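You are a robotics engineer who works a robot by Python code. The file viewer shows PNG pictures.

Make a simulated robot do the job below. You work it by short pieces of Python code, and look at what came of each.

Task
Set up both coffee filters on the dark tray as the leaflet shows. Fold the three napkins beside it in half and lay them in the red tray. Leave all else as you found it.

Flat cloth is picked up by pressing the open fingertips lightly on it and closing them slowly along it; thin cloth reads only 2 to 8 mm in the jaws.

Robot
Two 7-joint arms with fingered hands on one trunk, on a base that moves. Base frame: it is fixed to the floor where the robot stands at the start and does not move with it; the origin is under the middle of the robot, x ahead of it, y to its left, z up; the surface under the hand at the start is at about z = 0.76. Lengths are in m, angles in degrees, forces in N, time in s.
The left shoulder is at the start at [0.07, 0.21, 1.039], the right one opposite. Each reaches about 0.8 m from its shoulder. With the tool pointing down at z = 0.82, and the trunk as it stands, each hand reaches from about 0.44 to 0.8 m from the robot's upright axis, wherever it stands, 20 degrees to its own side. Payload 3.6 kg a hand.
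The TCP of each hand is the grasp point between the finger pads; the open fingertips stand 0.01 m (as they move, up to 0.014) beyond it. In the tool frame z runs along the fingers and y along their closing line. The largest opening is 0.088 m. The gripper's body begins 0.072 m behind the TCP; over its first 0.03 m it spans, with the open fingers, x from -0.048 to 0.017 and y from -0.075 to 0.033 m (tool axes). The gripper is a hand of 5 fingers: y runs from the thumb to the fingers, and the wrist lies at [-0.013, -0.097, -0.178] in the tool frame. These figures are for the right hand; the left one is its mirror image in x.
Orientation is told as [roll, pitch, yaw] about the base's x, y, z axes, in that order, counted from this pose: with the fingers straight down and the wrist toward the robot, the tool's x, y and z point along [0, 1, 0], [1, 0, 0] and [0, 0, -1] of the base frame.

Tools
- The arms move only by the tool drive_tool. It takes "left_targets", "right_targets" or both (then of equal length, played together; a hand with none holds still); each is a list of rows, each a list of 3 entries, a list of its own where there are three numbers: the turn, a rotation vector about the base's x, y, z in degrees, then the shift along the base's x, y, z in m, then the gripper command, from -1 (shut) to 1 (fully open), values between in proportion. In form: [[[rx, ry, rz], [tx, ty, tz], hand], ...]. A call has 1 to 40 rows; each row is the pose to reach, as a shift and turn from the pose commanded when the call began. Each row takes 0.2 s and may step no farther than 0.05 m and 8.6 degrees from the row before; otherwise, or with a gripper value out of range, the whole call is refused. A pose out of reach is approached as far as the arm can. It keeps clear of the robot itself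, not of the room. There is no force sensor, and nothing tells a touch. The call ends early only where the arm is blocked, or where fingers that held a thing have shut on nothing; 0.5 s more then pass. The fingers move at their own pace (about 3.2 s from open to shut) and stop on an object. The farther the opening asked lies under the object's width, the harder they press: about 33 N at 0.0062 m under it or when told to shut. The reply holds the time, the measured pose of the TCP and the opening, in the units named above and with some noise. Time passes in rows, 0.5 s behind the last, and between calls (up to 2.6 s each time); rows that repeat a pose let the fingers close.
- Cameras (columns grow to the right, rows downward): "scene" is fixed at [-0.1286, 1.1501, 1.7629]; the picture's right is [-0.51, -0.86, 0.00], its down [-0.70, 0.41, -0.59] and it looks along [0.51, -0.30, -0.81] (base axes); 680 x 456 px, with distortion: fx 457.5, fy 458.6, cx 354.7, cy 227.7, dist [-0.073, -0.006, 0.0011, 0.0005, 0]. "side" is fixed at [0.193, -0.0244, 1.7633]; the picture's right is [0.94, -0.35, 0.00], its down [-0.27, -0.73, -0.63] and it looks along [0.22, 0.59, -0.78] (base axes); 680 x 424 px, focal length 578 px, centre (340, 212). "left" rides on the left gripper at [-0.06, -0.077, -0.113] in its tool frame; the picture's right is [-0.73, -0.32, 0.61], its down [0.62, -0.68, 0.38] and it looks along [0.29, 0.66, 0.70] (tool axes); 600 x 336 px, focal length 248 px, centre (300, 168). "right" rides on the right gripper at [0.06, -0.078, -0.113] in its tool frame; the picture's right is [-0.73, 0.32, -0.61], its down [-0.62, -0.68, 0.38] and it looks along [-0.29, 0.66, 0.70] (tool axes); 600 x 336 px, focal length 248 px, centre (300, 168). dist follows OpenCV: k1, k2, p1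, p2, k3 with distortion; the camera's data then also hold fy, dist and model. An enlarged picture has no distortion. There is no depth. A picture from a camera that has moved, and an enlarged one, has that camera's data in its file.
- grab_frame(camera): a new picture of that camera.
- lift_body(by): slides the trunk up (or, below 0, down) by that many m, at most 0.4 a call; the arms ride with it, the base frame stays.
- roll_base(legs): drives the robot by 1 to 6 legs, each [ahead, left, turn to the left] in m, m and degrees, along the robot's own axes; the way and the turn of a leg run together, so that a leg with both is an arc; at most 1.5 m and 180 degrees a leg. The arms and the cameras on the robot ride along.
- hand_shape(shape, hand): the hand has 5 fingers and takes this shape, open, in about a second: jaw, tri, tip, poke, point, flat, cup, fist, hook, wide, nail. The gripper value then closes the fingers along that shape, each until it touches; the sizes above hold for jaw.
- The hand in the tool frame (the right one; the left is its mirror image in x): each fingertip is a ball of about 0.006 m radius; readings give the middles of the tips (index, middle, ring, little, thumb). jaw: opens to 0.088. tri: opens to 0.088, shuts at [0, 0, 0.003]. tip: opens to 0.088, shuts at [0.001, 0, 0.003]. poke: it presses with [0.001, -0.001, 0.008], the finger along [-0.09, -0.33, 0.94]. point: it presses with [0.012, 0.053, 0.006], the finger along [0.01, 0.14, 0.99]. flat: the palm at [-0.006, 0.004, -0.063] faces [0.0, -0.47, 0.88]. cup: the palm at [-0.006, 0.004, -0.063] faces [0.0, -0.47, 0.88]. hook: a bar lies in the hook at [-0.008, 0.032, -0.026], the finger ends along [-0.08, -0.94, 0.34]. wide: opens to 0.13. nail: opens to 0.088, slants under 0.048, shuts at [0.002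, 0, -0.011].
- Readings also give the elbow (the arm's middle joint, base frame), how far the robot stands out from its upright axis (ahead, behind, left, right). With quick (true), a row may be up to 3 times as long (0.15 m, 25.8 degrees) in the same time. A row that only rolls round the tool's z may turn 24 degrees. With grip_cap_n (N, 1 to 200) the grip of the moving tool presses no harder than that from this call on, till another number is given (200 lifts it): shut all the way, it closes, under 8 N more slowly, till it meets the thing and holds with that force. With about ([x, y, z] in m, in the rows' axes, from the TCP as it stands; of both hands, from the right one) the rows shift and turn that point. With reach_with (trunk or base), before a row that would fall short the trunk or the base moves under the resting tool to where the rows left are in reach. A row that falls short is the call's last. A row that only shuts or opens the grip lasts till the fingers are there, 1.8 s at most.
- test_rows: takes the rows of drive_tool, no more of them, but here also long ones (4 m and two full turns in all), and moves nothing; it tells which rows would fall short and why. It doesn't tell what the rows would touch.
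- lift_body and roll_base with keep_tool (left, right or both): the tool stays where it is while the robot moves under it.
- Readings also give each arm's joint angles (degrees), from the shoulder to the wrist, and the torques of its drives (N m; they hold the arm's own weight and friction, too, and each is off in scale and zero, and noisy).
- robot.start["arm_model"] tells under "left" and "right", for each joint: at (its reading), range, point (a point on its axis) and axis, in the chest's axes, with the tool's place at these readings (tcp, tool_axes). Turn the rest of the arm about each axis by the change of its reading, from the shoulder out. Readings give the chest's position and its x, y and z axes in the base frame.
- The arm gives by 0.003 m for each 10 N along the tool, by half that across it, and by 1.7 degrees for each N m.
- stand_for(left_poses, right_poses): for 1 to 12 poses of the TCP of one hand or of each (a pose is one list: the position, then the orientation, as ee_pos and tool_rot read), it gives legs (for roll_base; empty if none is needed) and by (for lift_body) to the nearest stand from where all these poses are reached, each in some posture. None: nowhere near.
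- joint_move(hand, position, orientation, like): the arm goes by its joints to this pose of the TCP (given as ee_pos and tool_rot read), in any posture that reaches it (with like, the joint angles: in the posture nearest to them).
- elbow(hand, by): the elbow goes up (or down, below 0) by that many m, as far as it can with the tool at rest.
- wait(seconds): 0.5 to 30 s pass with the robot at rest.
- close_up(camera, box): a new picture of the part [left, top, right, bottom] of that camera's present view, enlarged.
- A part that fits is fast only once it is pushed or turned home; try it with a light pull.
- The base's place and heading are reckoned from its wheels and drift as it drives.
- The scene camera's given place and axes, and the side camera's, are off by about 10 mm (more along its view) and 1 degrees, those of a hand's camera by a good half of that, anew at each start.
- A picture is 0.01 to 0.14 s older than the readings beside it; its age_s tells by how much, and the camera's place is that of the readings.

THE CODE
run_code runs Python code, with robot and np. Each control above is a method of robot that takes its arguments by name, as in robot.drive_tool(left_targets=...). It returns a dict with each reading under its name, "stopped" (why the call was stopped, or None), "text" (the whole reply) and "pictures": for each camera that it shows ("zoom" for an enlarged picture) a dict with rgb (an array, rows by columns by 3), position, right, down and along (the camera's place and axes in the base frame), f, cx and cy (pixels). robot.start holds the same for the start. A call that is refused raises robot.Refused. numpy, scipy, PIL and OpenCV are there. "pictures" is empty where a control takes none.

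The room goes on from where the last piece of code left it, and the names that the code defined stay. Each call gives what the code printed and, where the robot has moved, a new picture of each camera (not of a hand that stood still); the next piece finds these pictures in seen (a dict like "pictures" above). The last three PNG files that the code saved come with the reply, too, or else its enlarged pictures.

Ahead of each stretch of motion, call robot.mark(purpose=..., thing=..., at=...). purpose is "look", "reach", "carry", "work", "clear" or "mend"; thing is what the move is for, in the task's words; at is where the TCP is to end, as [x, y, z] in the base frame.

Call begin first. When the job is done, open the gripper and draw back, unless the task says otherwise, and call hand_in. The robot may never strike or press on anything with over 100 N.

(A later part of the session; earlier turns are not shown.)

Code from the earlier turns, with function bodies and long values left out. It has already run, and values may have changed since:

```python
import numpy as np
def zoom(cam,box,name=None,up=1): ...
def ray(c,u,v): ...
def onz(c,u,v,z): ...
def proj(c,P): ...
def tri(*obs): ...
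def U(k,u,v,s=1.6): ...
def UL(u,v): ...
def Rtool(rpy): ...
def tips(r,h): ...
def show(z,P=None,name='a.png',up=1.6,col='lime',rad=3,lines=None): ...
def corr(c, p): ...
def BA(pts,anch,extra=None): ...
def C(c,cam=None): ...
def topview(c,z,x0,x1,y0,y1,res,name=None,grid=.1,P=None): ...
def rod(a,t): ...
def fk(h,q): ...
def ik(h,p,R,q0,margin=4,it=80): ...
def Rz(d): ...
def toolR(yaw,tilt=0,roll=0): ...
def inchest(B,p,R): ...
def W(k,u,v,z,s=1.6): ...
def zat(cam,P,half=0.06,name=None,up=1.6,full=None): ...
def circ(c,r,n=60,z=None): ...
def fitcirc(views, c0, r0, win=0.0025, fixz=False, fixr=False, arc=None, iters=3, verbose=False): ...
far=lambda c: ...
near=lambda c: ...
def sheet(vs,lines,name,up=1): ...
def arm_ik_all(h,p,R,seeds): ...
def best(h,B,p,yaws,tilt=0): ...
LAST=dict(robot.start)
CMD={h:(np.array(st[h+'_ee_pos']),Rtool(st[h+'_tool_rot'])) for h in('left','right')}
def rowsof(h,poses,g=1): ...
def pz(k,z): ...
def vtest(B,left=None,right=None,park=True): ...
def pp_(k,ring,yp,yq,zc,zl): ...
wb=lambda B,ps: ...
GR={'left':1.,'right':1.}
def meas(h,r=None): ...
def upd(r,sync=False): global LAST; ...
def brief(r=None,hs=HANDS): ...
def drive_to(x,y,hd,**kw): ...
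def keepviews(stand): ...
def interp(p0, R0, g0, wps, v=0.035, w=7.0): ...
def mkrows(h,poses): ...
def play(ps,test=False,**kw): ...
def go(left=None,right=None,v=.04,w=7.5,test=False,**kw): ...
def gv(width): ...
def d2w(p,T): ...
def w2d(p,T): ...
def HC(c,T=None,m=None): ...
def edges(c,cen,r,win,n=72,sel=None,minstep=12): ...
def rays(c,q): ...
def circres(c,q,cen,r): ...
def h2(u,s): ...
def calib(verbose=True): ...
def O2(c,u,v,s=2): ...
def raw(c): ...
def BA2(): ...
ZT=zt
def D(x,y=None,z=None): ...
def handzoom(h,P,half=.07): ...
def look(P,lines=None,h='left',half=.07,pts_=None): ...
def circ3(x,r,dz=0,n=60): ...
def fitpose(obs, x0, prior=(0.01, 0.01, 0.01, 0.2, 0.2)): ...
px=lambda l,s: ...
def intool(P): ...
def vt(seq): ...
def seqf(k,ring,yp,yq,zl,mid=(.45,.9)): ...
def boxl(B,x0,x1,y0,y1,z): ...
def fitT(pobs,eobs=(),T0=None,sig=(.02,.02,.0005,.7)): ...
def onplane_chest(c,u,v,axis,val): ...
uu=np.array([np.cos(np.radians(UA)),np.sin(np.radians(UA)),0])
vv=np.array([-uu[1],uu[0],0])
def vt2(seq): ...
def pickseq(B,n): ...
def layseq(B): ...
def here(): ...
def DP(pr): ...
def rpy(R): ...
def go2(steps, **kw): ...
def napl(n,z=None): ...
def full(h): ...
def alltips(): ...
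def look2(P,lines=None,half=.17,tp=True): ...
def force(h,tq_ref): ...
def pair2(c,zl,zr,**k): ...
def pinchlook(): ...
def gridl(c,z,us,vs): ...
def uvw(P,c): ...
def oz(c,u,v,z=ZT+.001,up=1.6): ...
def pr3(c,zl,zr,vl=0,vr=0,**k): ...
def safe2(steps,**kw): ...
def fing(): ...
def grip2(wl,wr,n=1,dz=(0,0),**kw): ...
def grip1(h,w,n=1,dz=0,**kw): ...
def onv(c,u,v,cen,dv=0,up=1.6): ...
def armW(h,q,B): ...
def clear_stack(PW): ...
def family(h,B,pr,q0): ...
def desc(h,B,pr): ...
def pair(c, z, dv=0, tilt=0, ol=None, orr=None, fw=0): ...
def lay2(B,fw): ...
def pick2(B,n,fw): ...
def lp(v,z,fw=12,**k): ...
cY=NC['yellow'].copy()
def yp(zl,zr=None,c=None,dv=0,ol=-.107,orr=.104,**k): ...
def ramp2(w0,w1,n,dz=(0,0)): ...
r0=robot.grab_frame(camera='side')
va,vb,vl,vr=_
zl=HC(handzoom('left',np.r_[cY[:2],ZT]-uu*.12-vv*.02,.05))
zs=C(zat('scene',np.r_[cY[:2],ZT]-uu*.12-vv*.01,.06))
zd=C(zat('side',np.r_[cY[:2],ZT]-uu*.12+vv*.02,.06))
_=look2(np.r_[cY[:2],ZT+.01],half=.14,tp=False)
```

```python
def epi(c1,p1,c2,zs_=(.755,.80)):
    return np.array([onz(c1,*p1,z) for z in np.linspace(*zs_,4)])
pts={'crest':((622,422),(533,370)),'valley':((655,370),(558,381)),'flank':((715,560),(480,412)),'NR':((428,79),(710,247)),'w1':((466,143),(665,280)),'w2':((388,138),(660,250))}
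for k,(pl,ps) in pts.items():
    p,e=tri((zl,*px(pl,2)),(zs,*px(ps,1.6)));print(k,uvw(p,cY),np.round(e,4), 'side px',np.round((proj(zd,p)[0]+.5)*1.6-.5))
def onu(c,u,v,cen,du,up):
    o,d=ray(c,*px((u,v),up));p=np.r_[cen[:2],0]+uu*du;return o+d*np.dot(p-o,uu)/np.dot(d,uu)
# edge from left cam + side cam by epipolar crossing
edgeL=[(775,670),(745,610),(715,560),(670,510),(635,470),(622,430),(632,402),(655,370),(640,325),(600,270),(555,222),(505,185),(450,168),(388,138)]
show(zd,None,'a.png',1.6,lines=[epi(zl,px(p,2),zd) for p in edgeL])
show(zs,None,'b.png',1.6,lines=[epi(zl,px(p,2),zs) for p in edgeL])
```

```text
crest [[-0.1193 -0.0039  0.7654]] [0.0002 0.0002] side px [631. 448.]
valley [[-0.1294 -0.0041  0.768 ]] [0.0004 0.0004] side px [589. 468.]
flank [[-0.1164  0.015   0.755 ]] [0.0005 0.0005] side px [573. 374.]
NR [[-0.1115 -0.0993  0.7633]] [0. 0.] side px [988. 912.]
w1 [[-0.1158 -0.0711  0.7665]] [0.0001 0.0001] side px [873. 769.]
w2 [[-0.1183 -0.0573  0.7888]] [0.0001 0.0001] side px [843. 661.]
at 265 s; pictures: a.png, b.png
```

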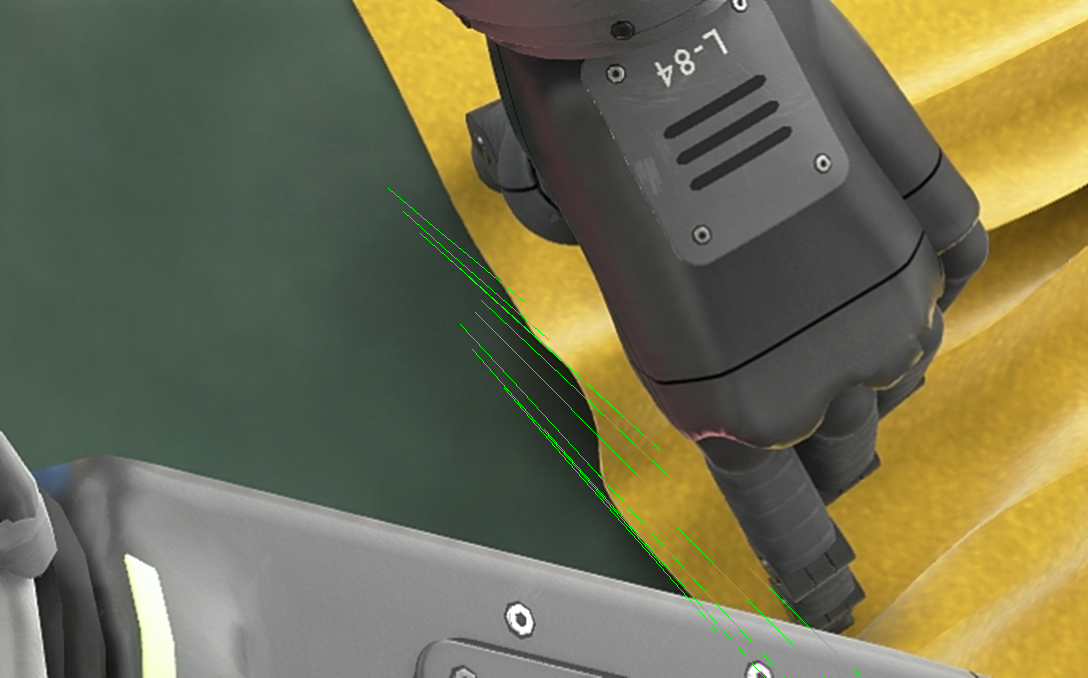

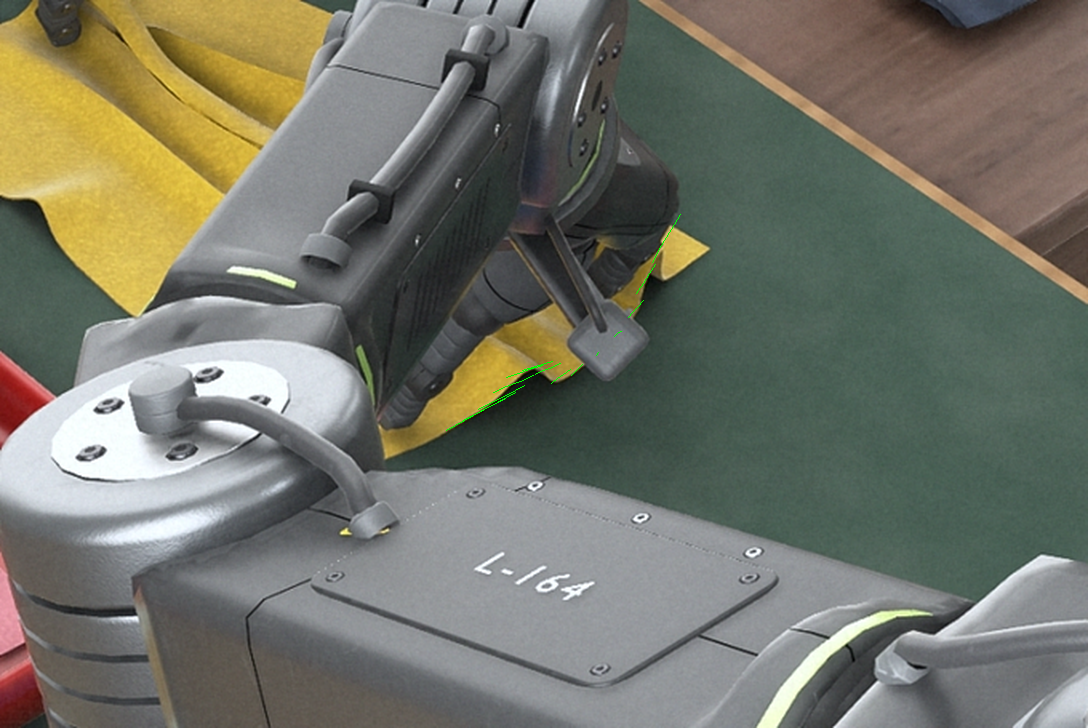

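```python
for nm,p in dict(w2foot_a=(505,190),w2foot_b=(420,335),valley_a=(650,365),valley_b=(560,340),valley_c=(430,490)).items(): print(nm,uvw(oz(zl,*p,ZT+.002,2),cY))
for pl,ps in [((715,560),(538,338)),((670,510),(560,358)),((635,470),(578,380)),((622,430),(592,412)),((632,402),(598,450)),((655,370),(603,485))]:
    p,e=tri((zl,*px(pl,2)),(zd,*px(ps,1.6)));print(uvw(p,cY),np.round(e,4))
print(uvw(alltips(),cY))
zl2=HC(handzoom('left',np.r_[cY[:2],ZT]-uu*.107-vv*.01,.055))
show(zl2,np.array([np.r_[cY[:2],ZT]-uu*.107+vv*v for v in(.034,-.01,-.054)]),'a.png',2,rad=8)
```

```text
w2foot_a [[-0.1169 -0.0577  0.7636]]
w2foot_b [[-0.0866 -0.0509  0.7636]]
valley_a [[-0.1261 -0.0089  0.7636]]
valley_b [[-0.1141 -0.0246  0.7636]]
valley_c [[-0.0771 -0.0236  0.7636]]
[[-0.1229  0.0207  0.7664]] [0.0001 0.0001]
[[-0.1235  0.0145  0.7712]] [0.0001 0.0001]
[[-0.1238  0.0089  0.7742]] [0.0003 0.0003]
[[-0.1246  0.003   0.7737]] [0.0005 0.0005]
[[-0.1255 -0.0022  0.7693]] [0.001 0.001]
[[-0.1272 -0.007   0.7643]] [0.0003 0.0003]
[[-0.1052 -0.0382  0.7702]
 [-0.1078  0.0028  0.8137]
 [-0.0953  0.0059  0.8237]
 [-0.0872  0.007   0.8305]
 [-0.1059  0.0393  0.7709]
 [ 0.1043  0.0055  0.7693]
 [ 0.1003 -0.0002  0.8238]
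 [ 0.1126 -0.0027  0.831 ]
 [ 0.1222 -0.0046  0.838 ]
 [ 0.1046 -0.0075  0.7701]]
at 265 s; pictures: a.png
```

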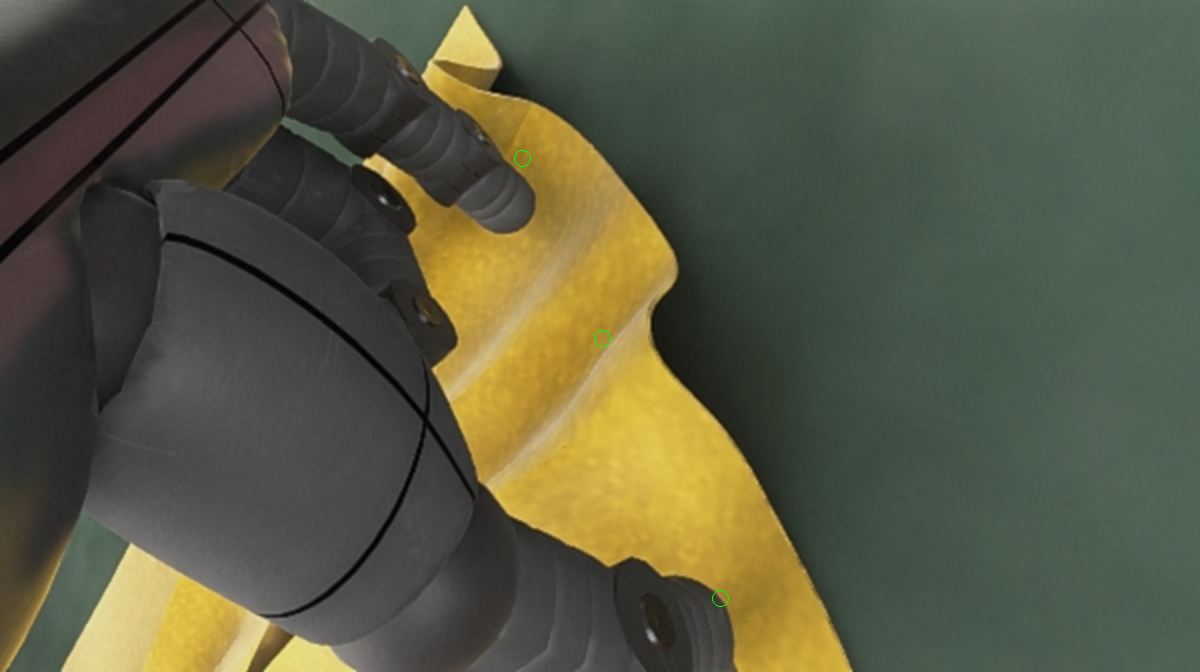

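```python
def goL(p_R,g,v,**kw): return go(left=[(*DP(p_R),g,v)],**kw)
robot.mark(purpose='mend',thing='yellow napkin',at=DP(yp(.7684,dv=-.013)[0])[0].tolist())
go(left=[(*DP(yp(.7735,dv=-.013)[0]),gv(.077),.004),(*DP(yp(.7683,dv=-.013)[0]),gv(.077),.002)]);fing()
def step(h,g,dzs,**kw):
    r=robot.drive_tool(**{h+'_targets':[[[0,0,0],[0,0,dz],float(g)] for dz in dzs]},**kw);upd(r)
    GR[h]=float(g);CMD[h]=meas(h) if r['stopped'] else (CMD[h][0]+np.array([0,0,dzs[-1]]),CMD[h][1])
    print('t',r['t'],'stopped',r['stopped']);fing()
print(LAST['t'])
step('left',-1,[-.0002,-.0003,-.0004,-.0004]);pinchlook()
```

```text
left z 0.7691 w 0.0769 idx [-0.0001  0.0437  0.0026] mid [ 0.0069 -0.0031 -0.0399] th [ 0.0004 -0.0446  0.0028] F [-1.2  5.   6. ]
right z 0.773 w 0.0002 idx [0.0003 0.0059 0.0039] mid [-0.0072 -0.0026 -0.0407] th [ 0.0004 -0.0089  0.0028] F [-1.4 -0.7  0.8]
266.2
t 270.8 stopped None
left z 0.7688 w 0.0115 idx [-0.0019  0.0061  0.0008] mid [ 0.0063 -0.0019 -0.049 ] th [-0.0005 -0.0054 -0.0001] F [0.6 0.  4.1]
right z 0.7728 w 0.0002 idx [0.0003 0.0059 0.0039] mid [-0.0072 -0.0026 -0.0407] th [ 0.0004 -0.0089  0.0028] F [-0.4 -0.7 -0.2]
at 271 s; pictures: scene, left, side, a.png, b.png, c.png
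```

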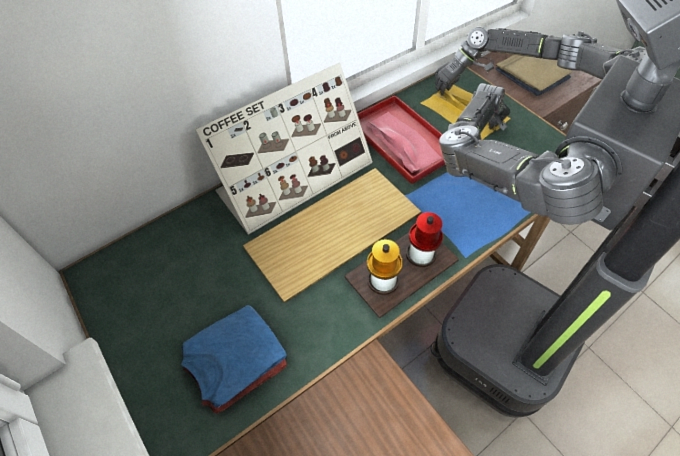

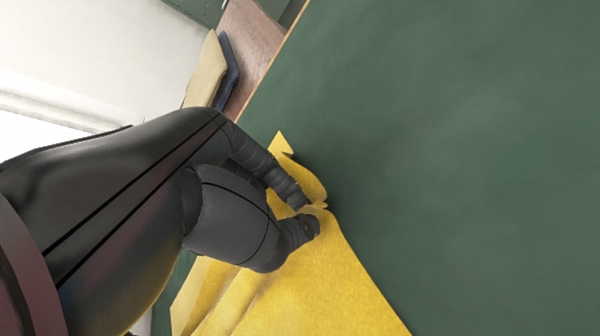

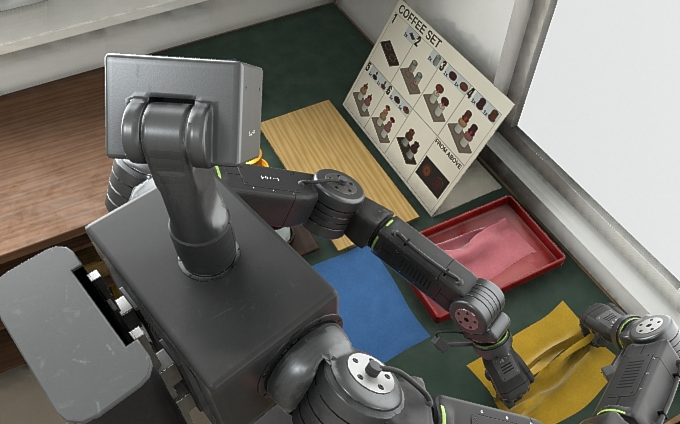

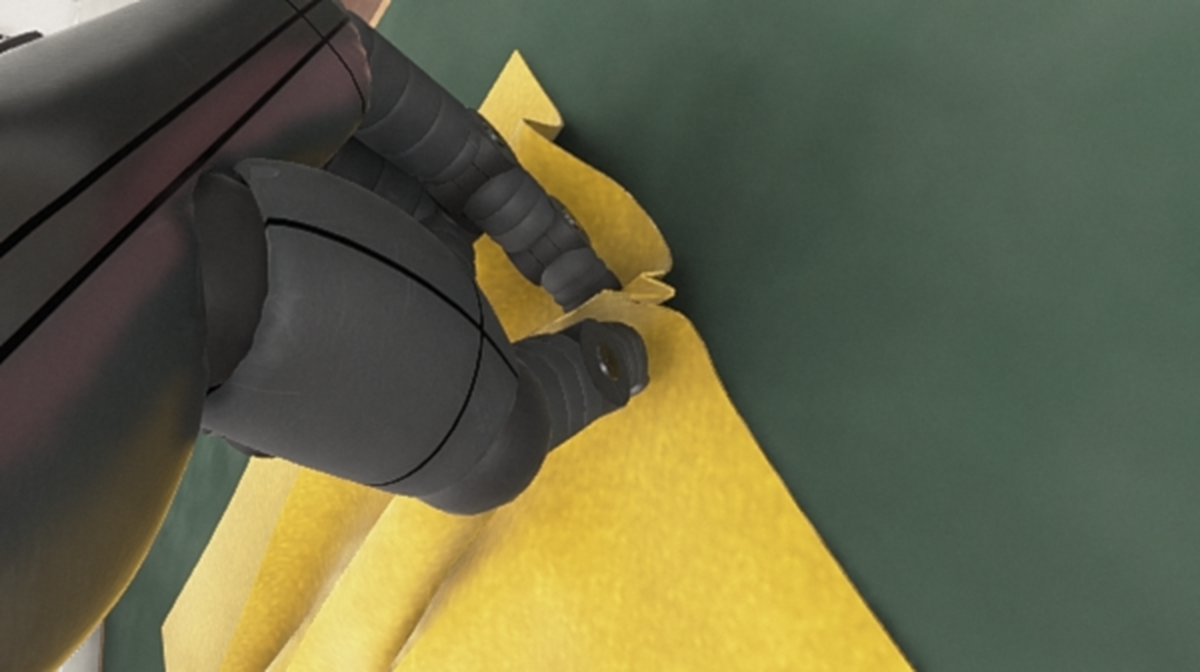

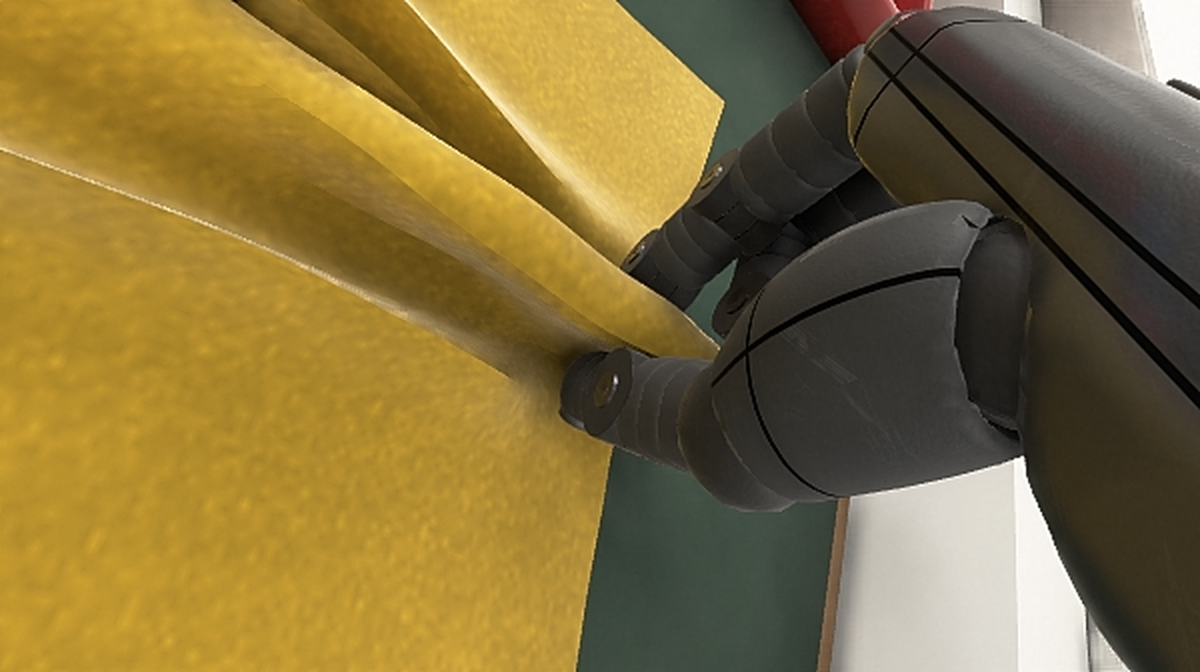

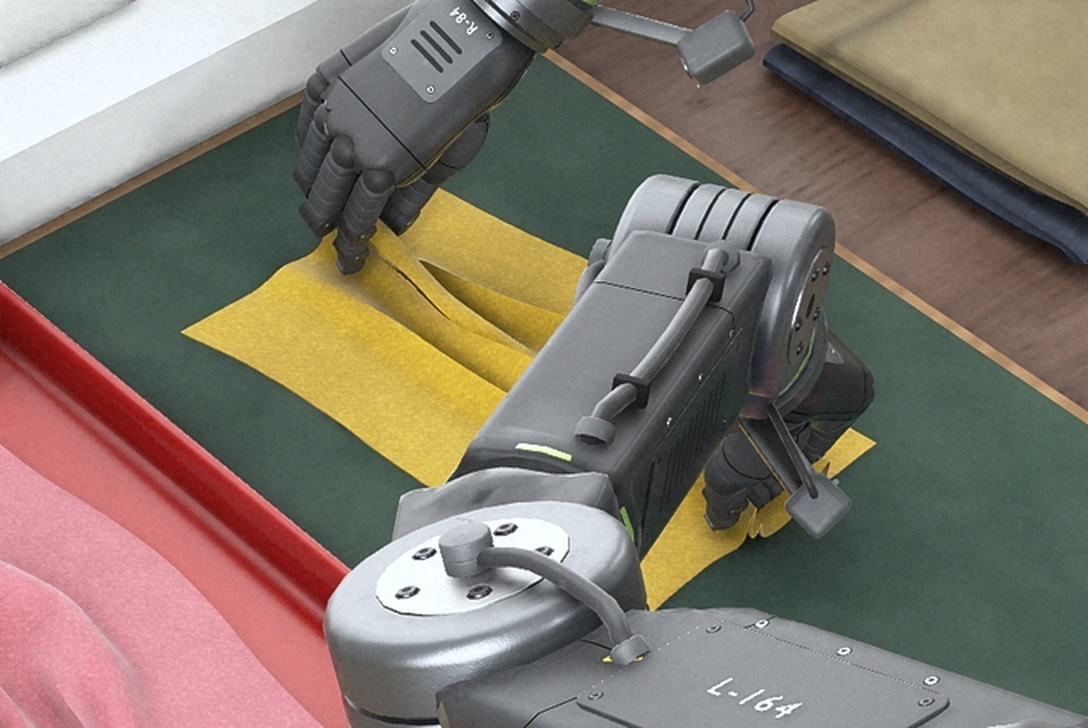

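```python
va=C(zat('side',np.r_[cY[:2],ZT],.14));show(va,None,'pre.png')
G2=(-1,gv(.003))
def yq(z,vl=0,vr=0,c=None,ol=-.107,orr=.104): return pr3(cY if c is None else c,z,z,vl,vr,fw=12,ol=ol,orr=orr)
robot.mark(purpose='work',thing='yellow napkin',at=DP(yq(.91)[0])[0].tolist())
safe2([(yq(.785,-.013),G2,.005),(yq(.82,-.008),G2,.01),(yq(.905),G2,.016)],grip_cap_n=8);fing()
_=look2(np.r_[cY[:2],ZT+.09],half=.15,tp=False)
```

```text
left z 0.9044 w 0.0069 idx [-0.0004  0.0066  0.0022] mid [ 0.0072 -0.0028 -0.0458] th [ 0.0001 -0.0069  0.0018] F [-2.7 -2.  -1.8]
right z 0.9033 w 0.0002 idx [0.0003 0.0059 0.0039] mid [-0.0072 -0.0026 -0.0407] th [ 0.0004 -0.0089  0.0028] F [-1.8 -1.1 -0.9]
at 275 s; pictures: scene, right, left, side, a.png, b.png, c.png
```

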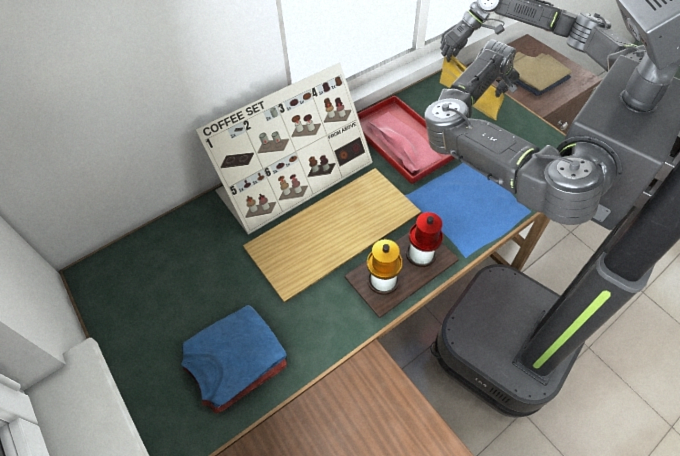

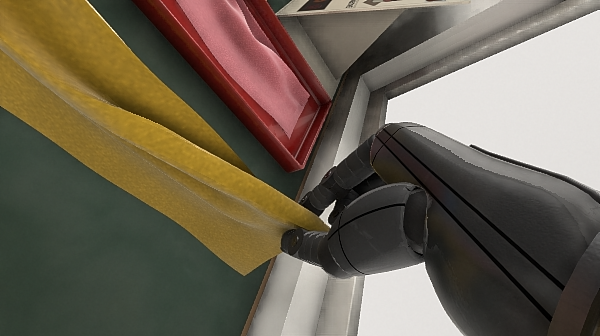

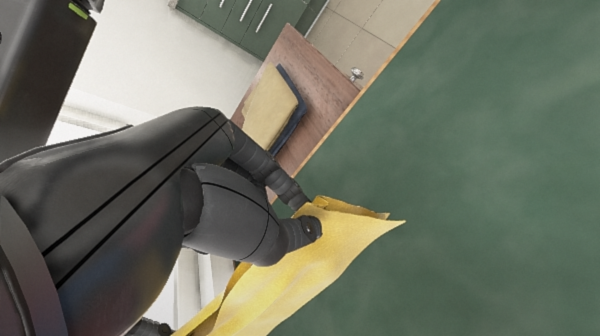

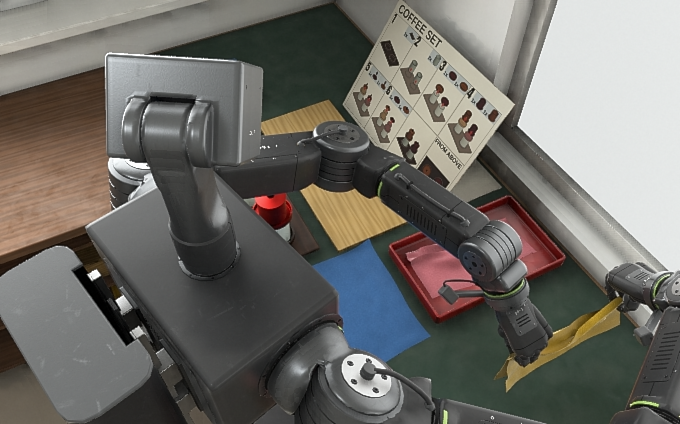

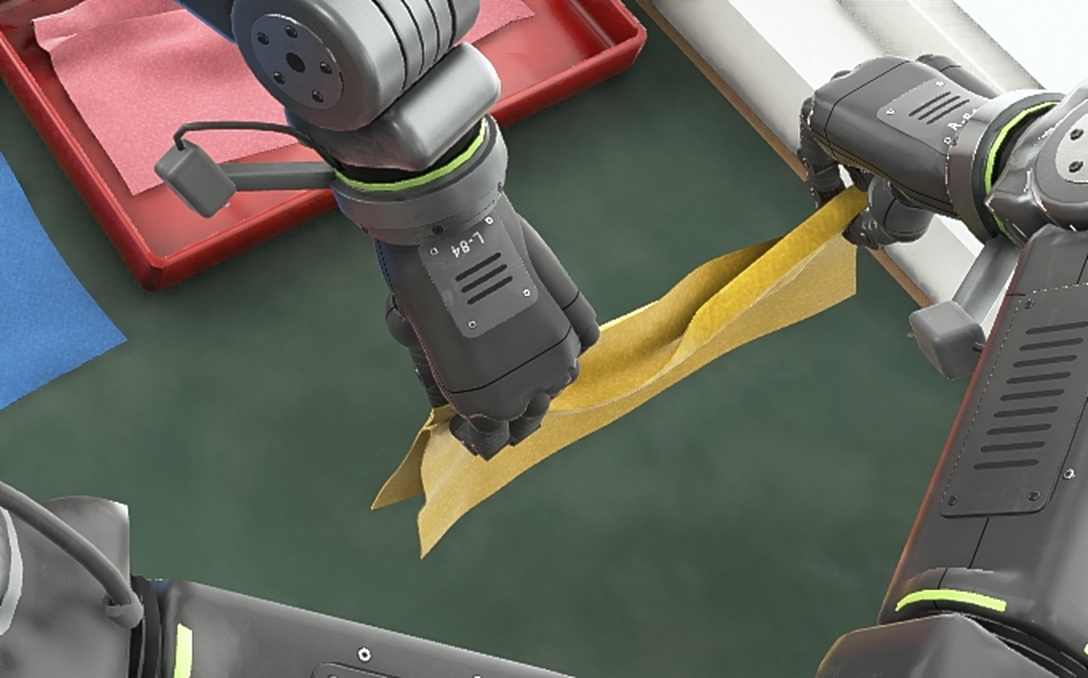

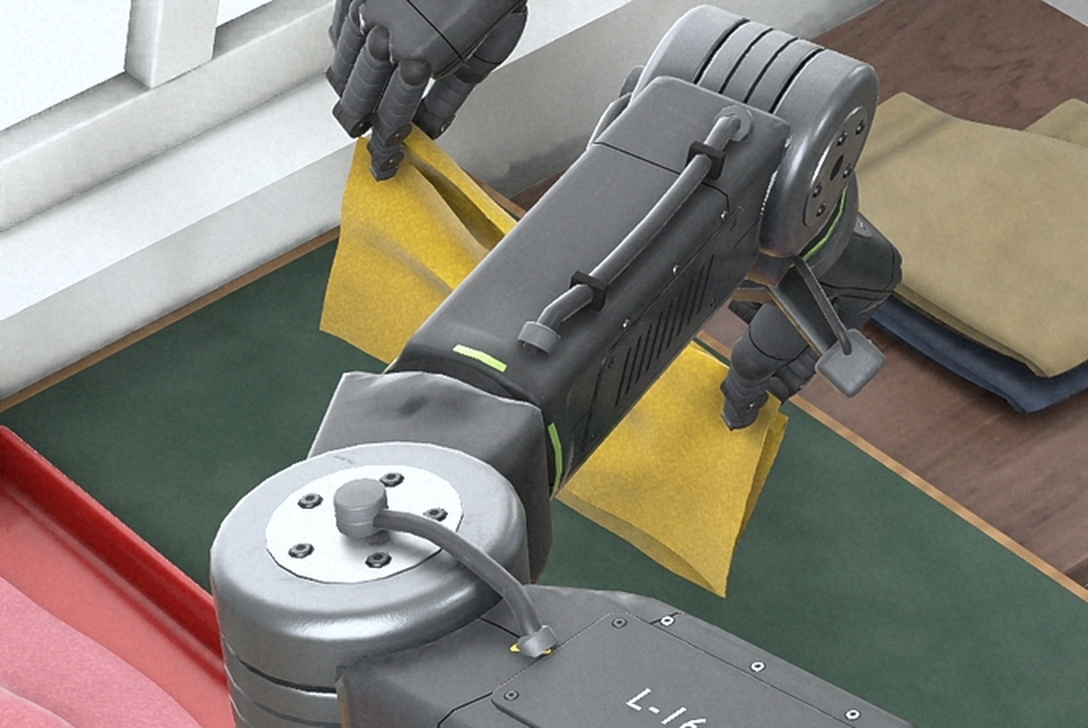

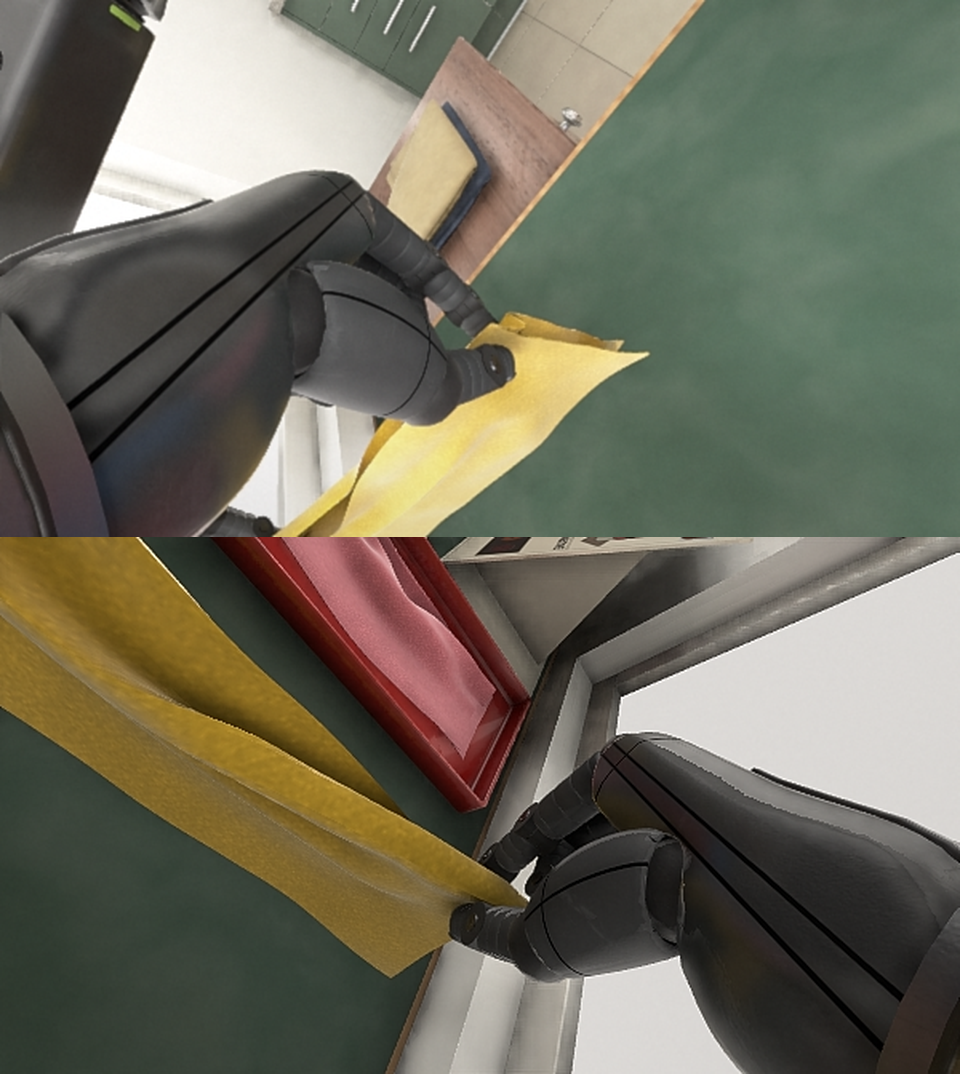

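```python
va,vb,vl,vr=_
def T3(nm,*o):
    p,e=tri(*[(c,*px(q,1.6)) for c,q in o]);print(nm,uvw(p,cY),np.round(e,4));return p
T3('near+y',(va,(372,510)),(vl,(650,352)));T3('near-y',(va,(421,558)),(vl,(625,341)))
T3('near+y',(va,(372,510)),(vb,(725,573)));T3('near-y',(va,(421,558)),(vb,(725,597)))
T3('far-y',(va,(855,294)),(vr,(392,977-537)))
for dv in(0,.01): print('far+y',uvw(onv(vb,320,330,cY,dv),cY))
print('fartop',uvw(onv(vb,358,140,cY,0),cY), uvw(onv(vb,410,125,cY,0),cY))
zs=C(zat('scene',np.r_[cY[:2],.87]+uu*(.1),.06));show(zs,None,'a.png',1.6)
zs1=C(zat('scene',np.r_[cY[:2],.86]+uu*(-.1),.06));show(zs1,None,'b.png',1.6)
zl=HC(handzoom('left',np.r_[cY[:2],.88]+uu*(-.12),.05));show(zl,None,'c.png',2)
```

```text
near+y [[-0.125   0.0016  0.8164]] [0.0004 0.0004]
near-y [[-0.1091 -0.0206  0.7935]] [0.0008 0.0008]
near+y [[-0.1239  0.0005  0.8247]] [0.0038 0.0038]
near-y [[-0.1096 -0.021   0.7945]] [0.0009 0.0009]
far-y [[ 0.1422 -0.0115  0.82  ]] [0.0023 0.0023]
far+y [[ 0.1273 -0.      0.7972]]
far+y [[0.1186 0.01   0.8071]]
fartop [[0.1252 0.     0.8987]] [[0.0976 0.     0.9211]]
at 275 s; pictures: a.png, b.png, c.png
```

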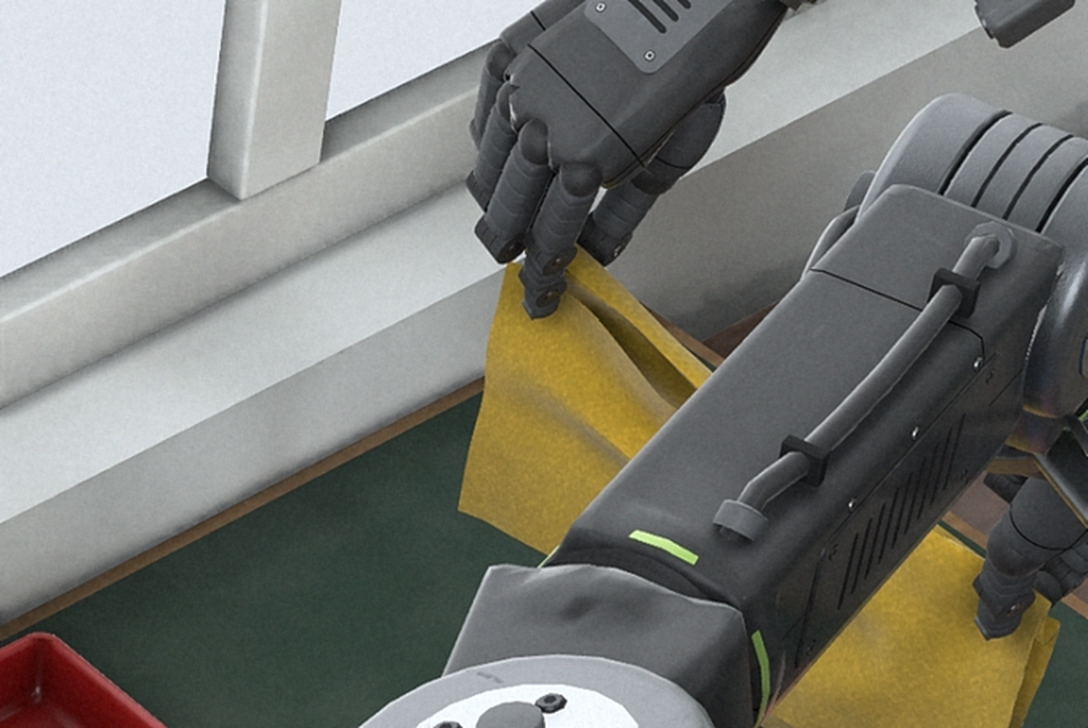

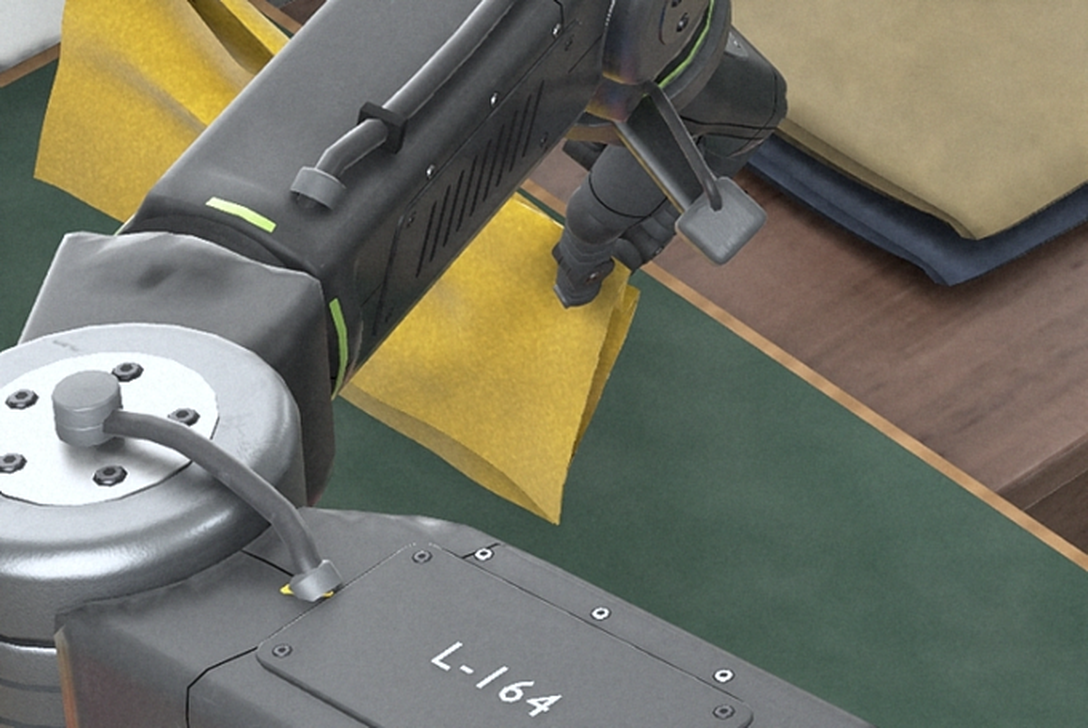

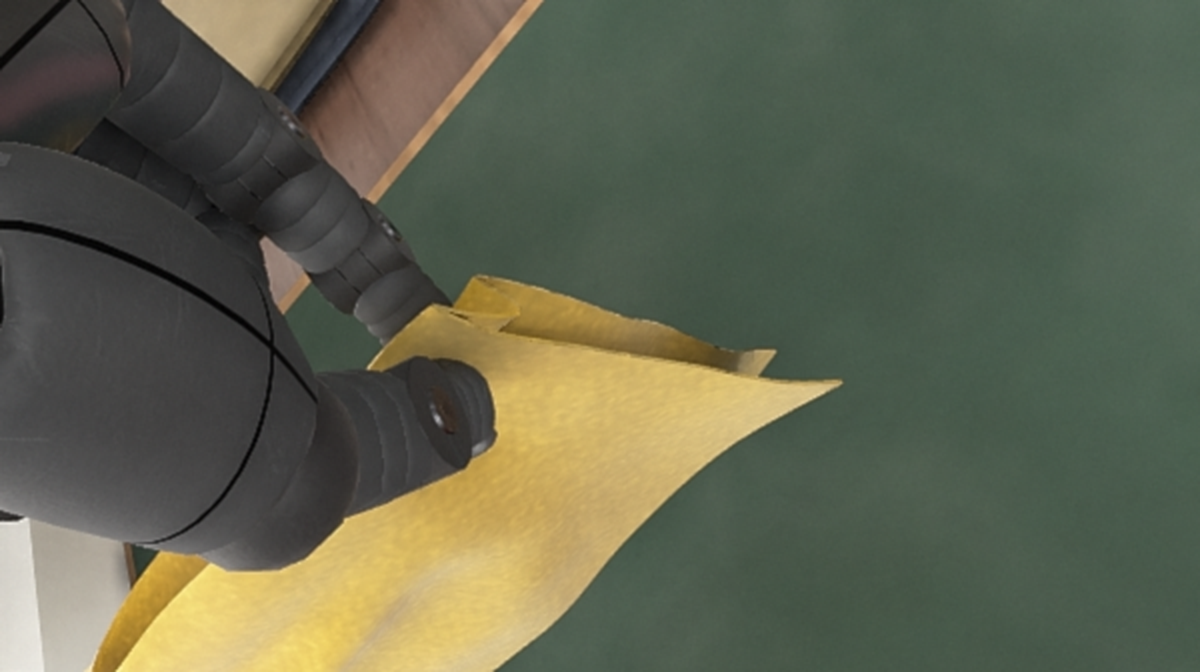

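```python
robot.mark(purpose='mend',thing='yellow napkin',at=DP(yq(.777,.06,.06)[0])[0].tolist())
safe2([(yq(.878,-.045,-.045),G2,.014),(yq(.84,-.005,-.005),G2,.011),(yq(.80,.037,.037),G2,.011),(yq(.778,.06,.06),G2,.009)]);fing()
_=look2(np.r_[cY[:2],ZT+.01]+vv*.02,half=.13,tp=False)
```

```text
left z 0.7774 w 0.0069 idx [-0.0004  0.0066  0.0022] mid [ 0.0072 -0.0028 -0.0458] th [ 0.0001 -0.0069  0.0018] F [-0.5 -0.8 -0.1]
right z 0.7768 w 0.0002 idx [0.0003 0.0059 0.0039] mid [-0.0072 -0.0026 -0.0407] th [-0.0004 -0.0076  0.0028] F [-0.6 -1.2  0.1]
at 279 s; pictures: scene, right, left, side, a.png, b.png, c.png
```

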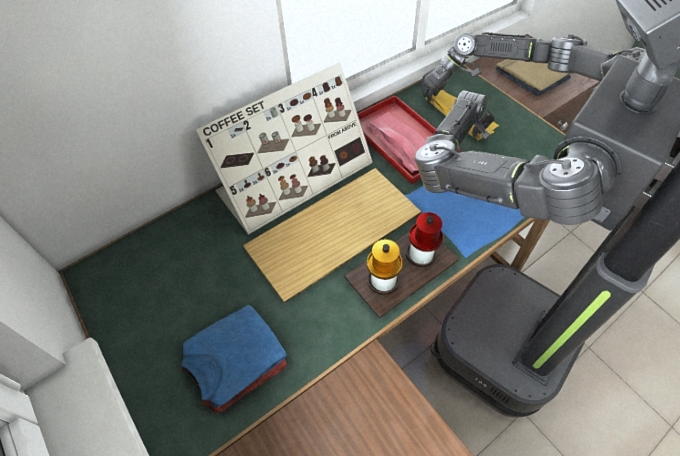

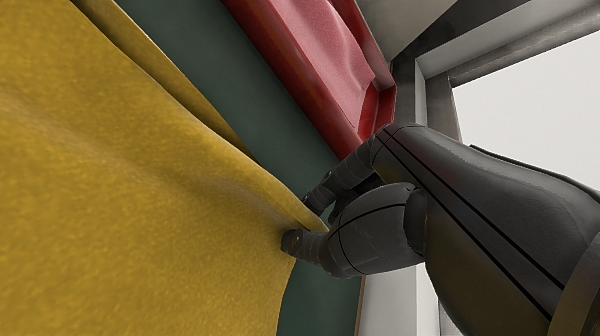

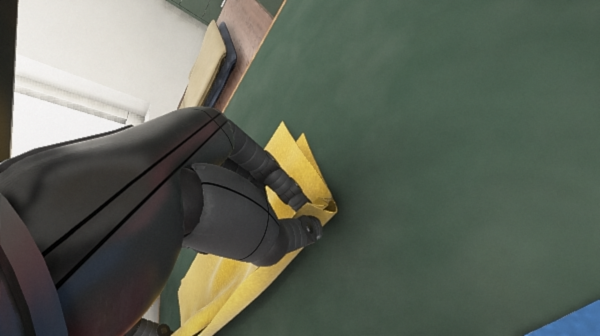

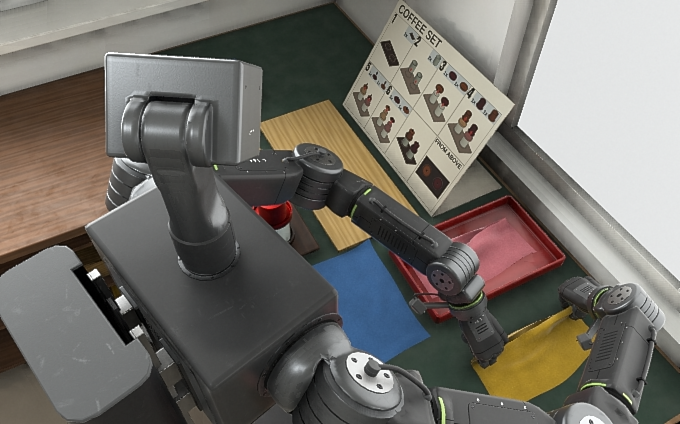

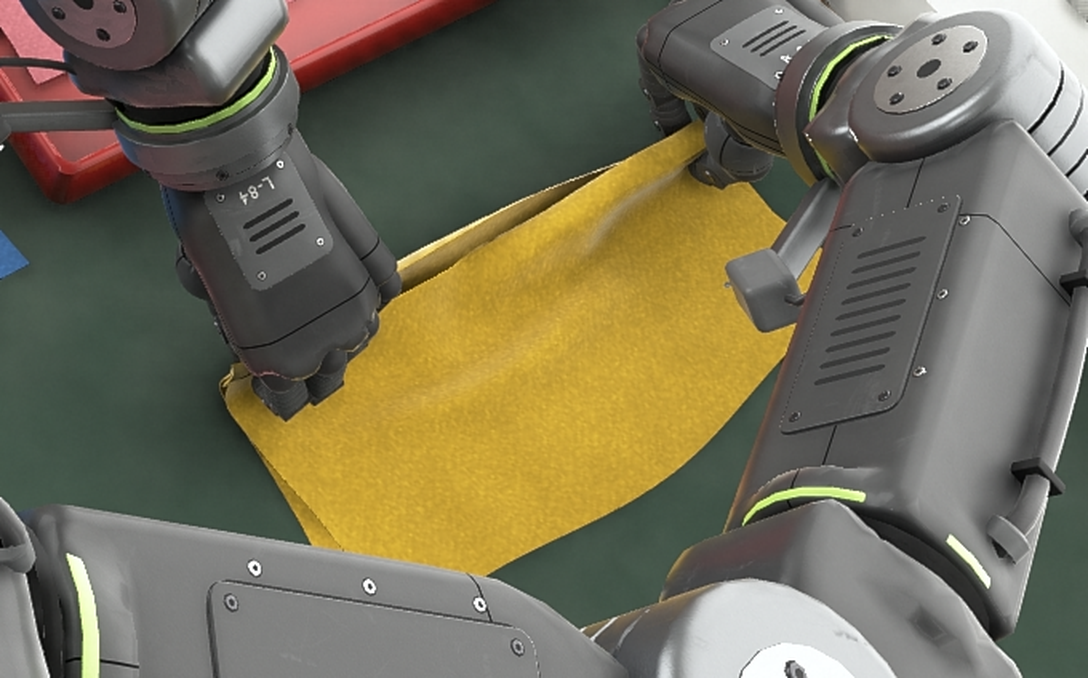

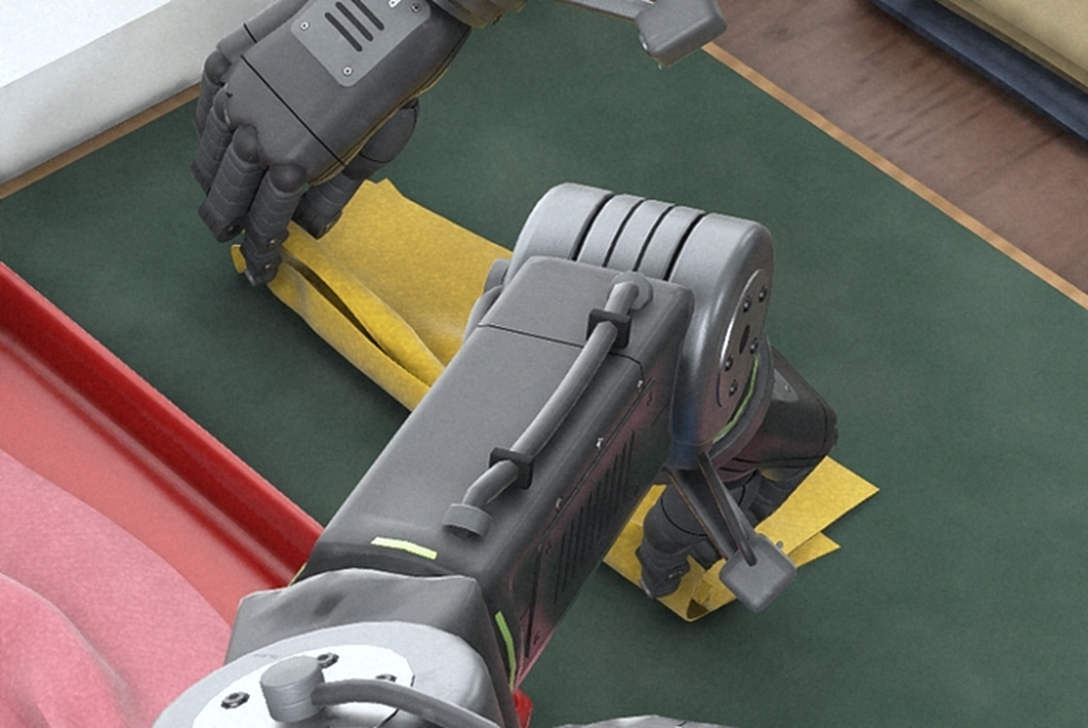

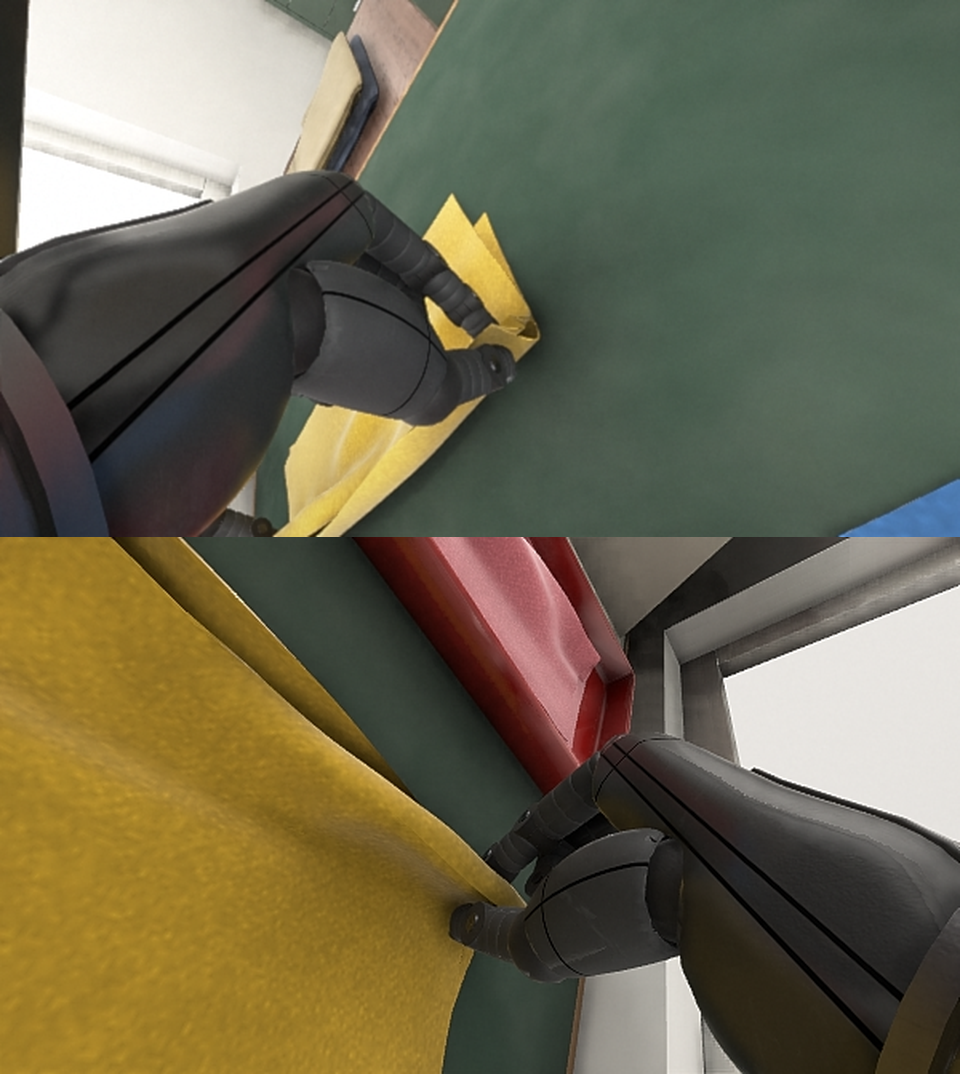

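```python
grip2(.018,.018,n=1)
va=C(zat('scene',np.r_[cY[:2],.775]+vv*.04-uu*.11,.05));show(va,None,'c.png')
zl=HC(handzoom('left',np.r_[cY[:2],.773]+vv*.055-uu*.112,.03));zr=HC(handzoom('right',np.r_[cY[:2],.775]+vv*.06+uu*.09,.04))
show(zl,None,'a.png',2);show(zr,None,'b.png',2)
```

```text
t 280.8 stopped None
left z 0.7775 w 0.016 idx [-0.0003  0.0135  0.0037] mid [ 0.0075 -0.0023 -0.0395] th [-0.0002 -0.0144  0.0025] F [ 0.3 -1.8 -1.3]
right z 0.7767 w 0.0151 idx [-0.0002  0.0145  0.0041] mid [-0.007  -0.0032 -0.0399] th [ 0.0003 -0.0147  0.0029] F [-0.2 -1.4 -1.2]
at 281 s; pictures: scene, right, left, side, c.png, a.png, b.png
```

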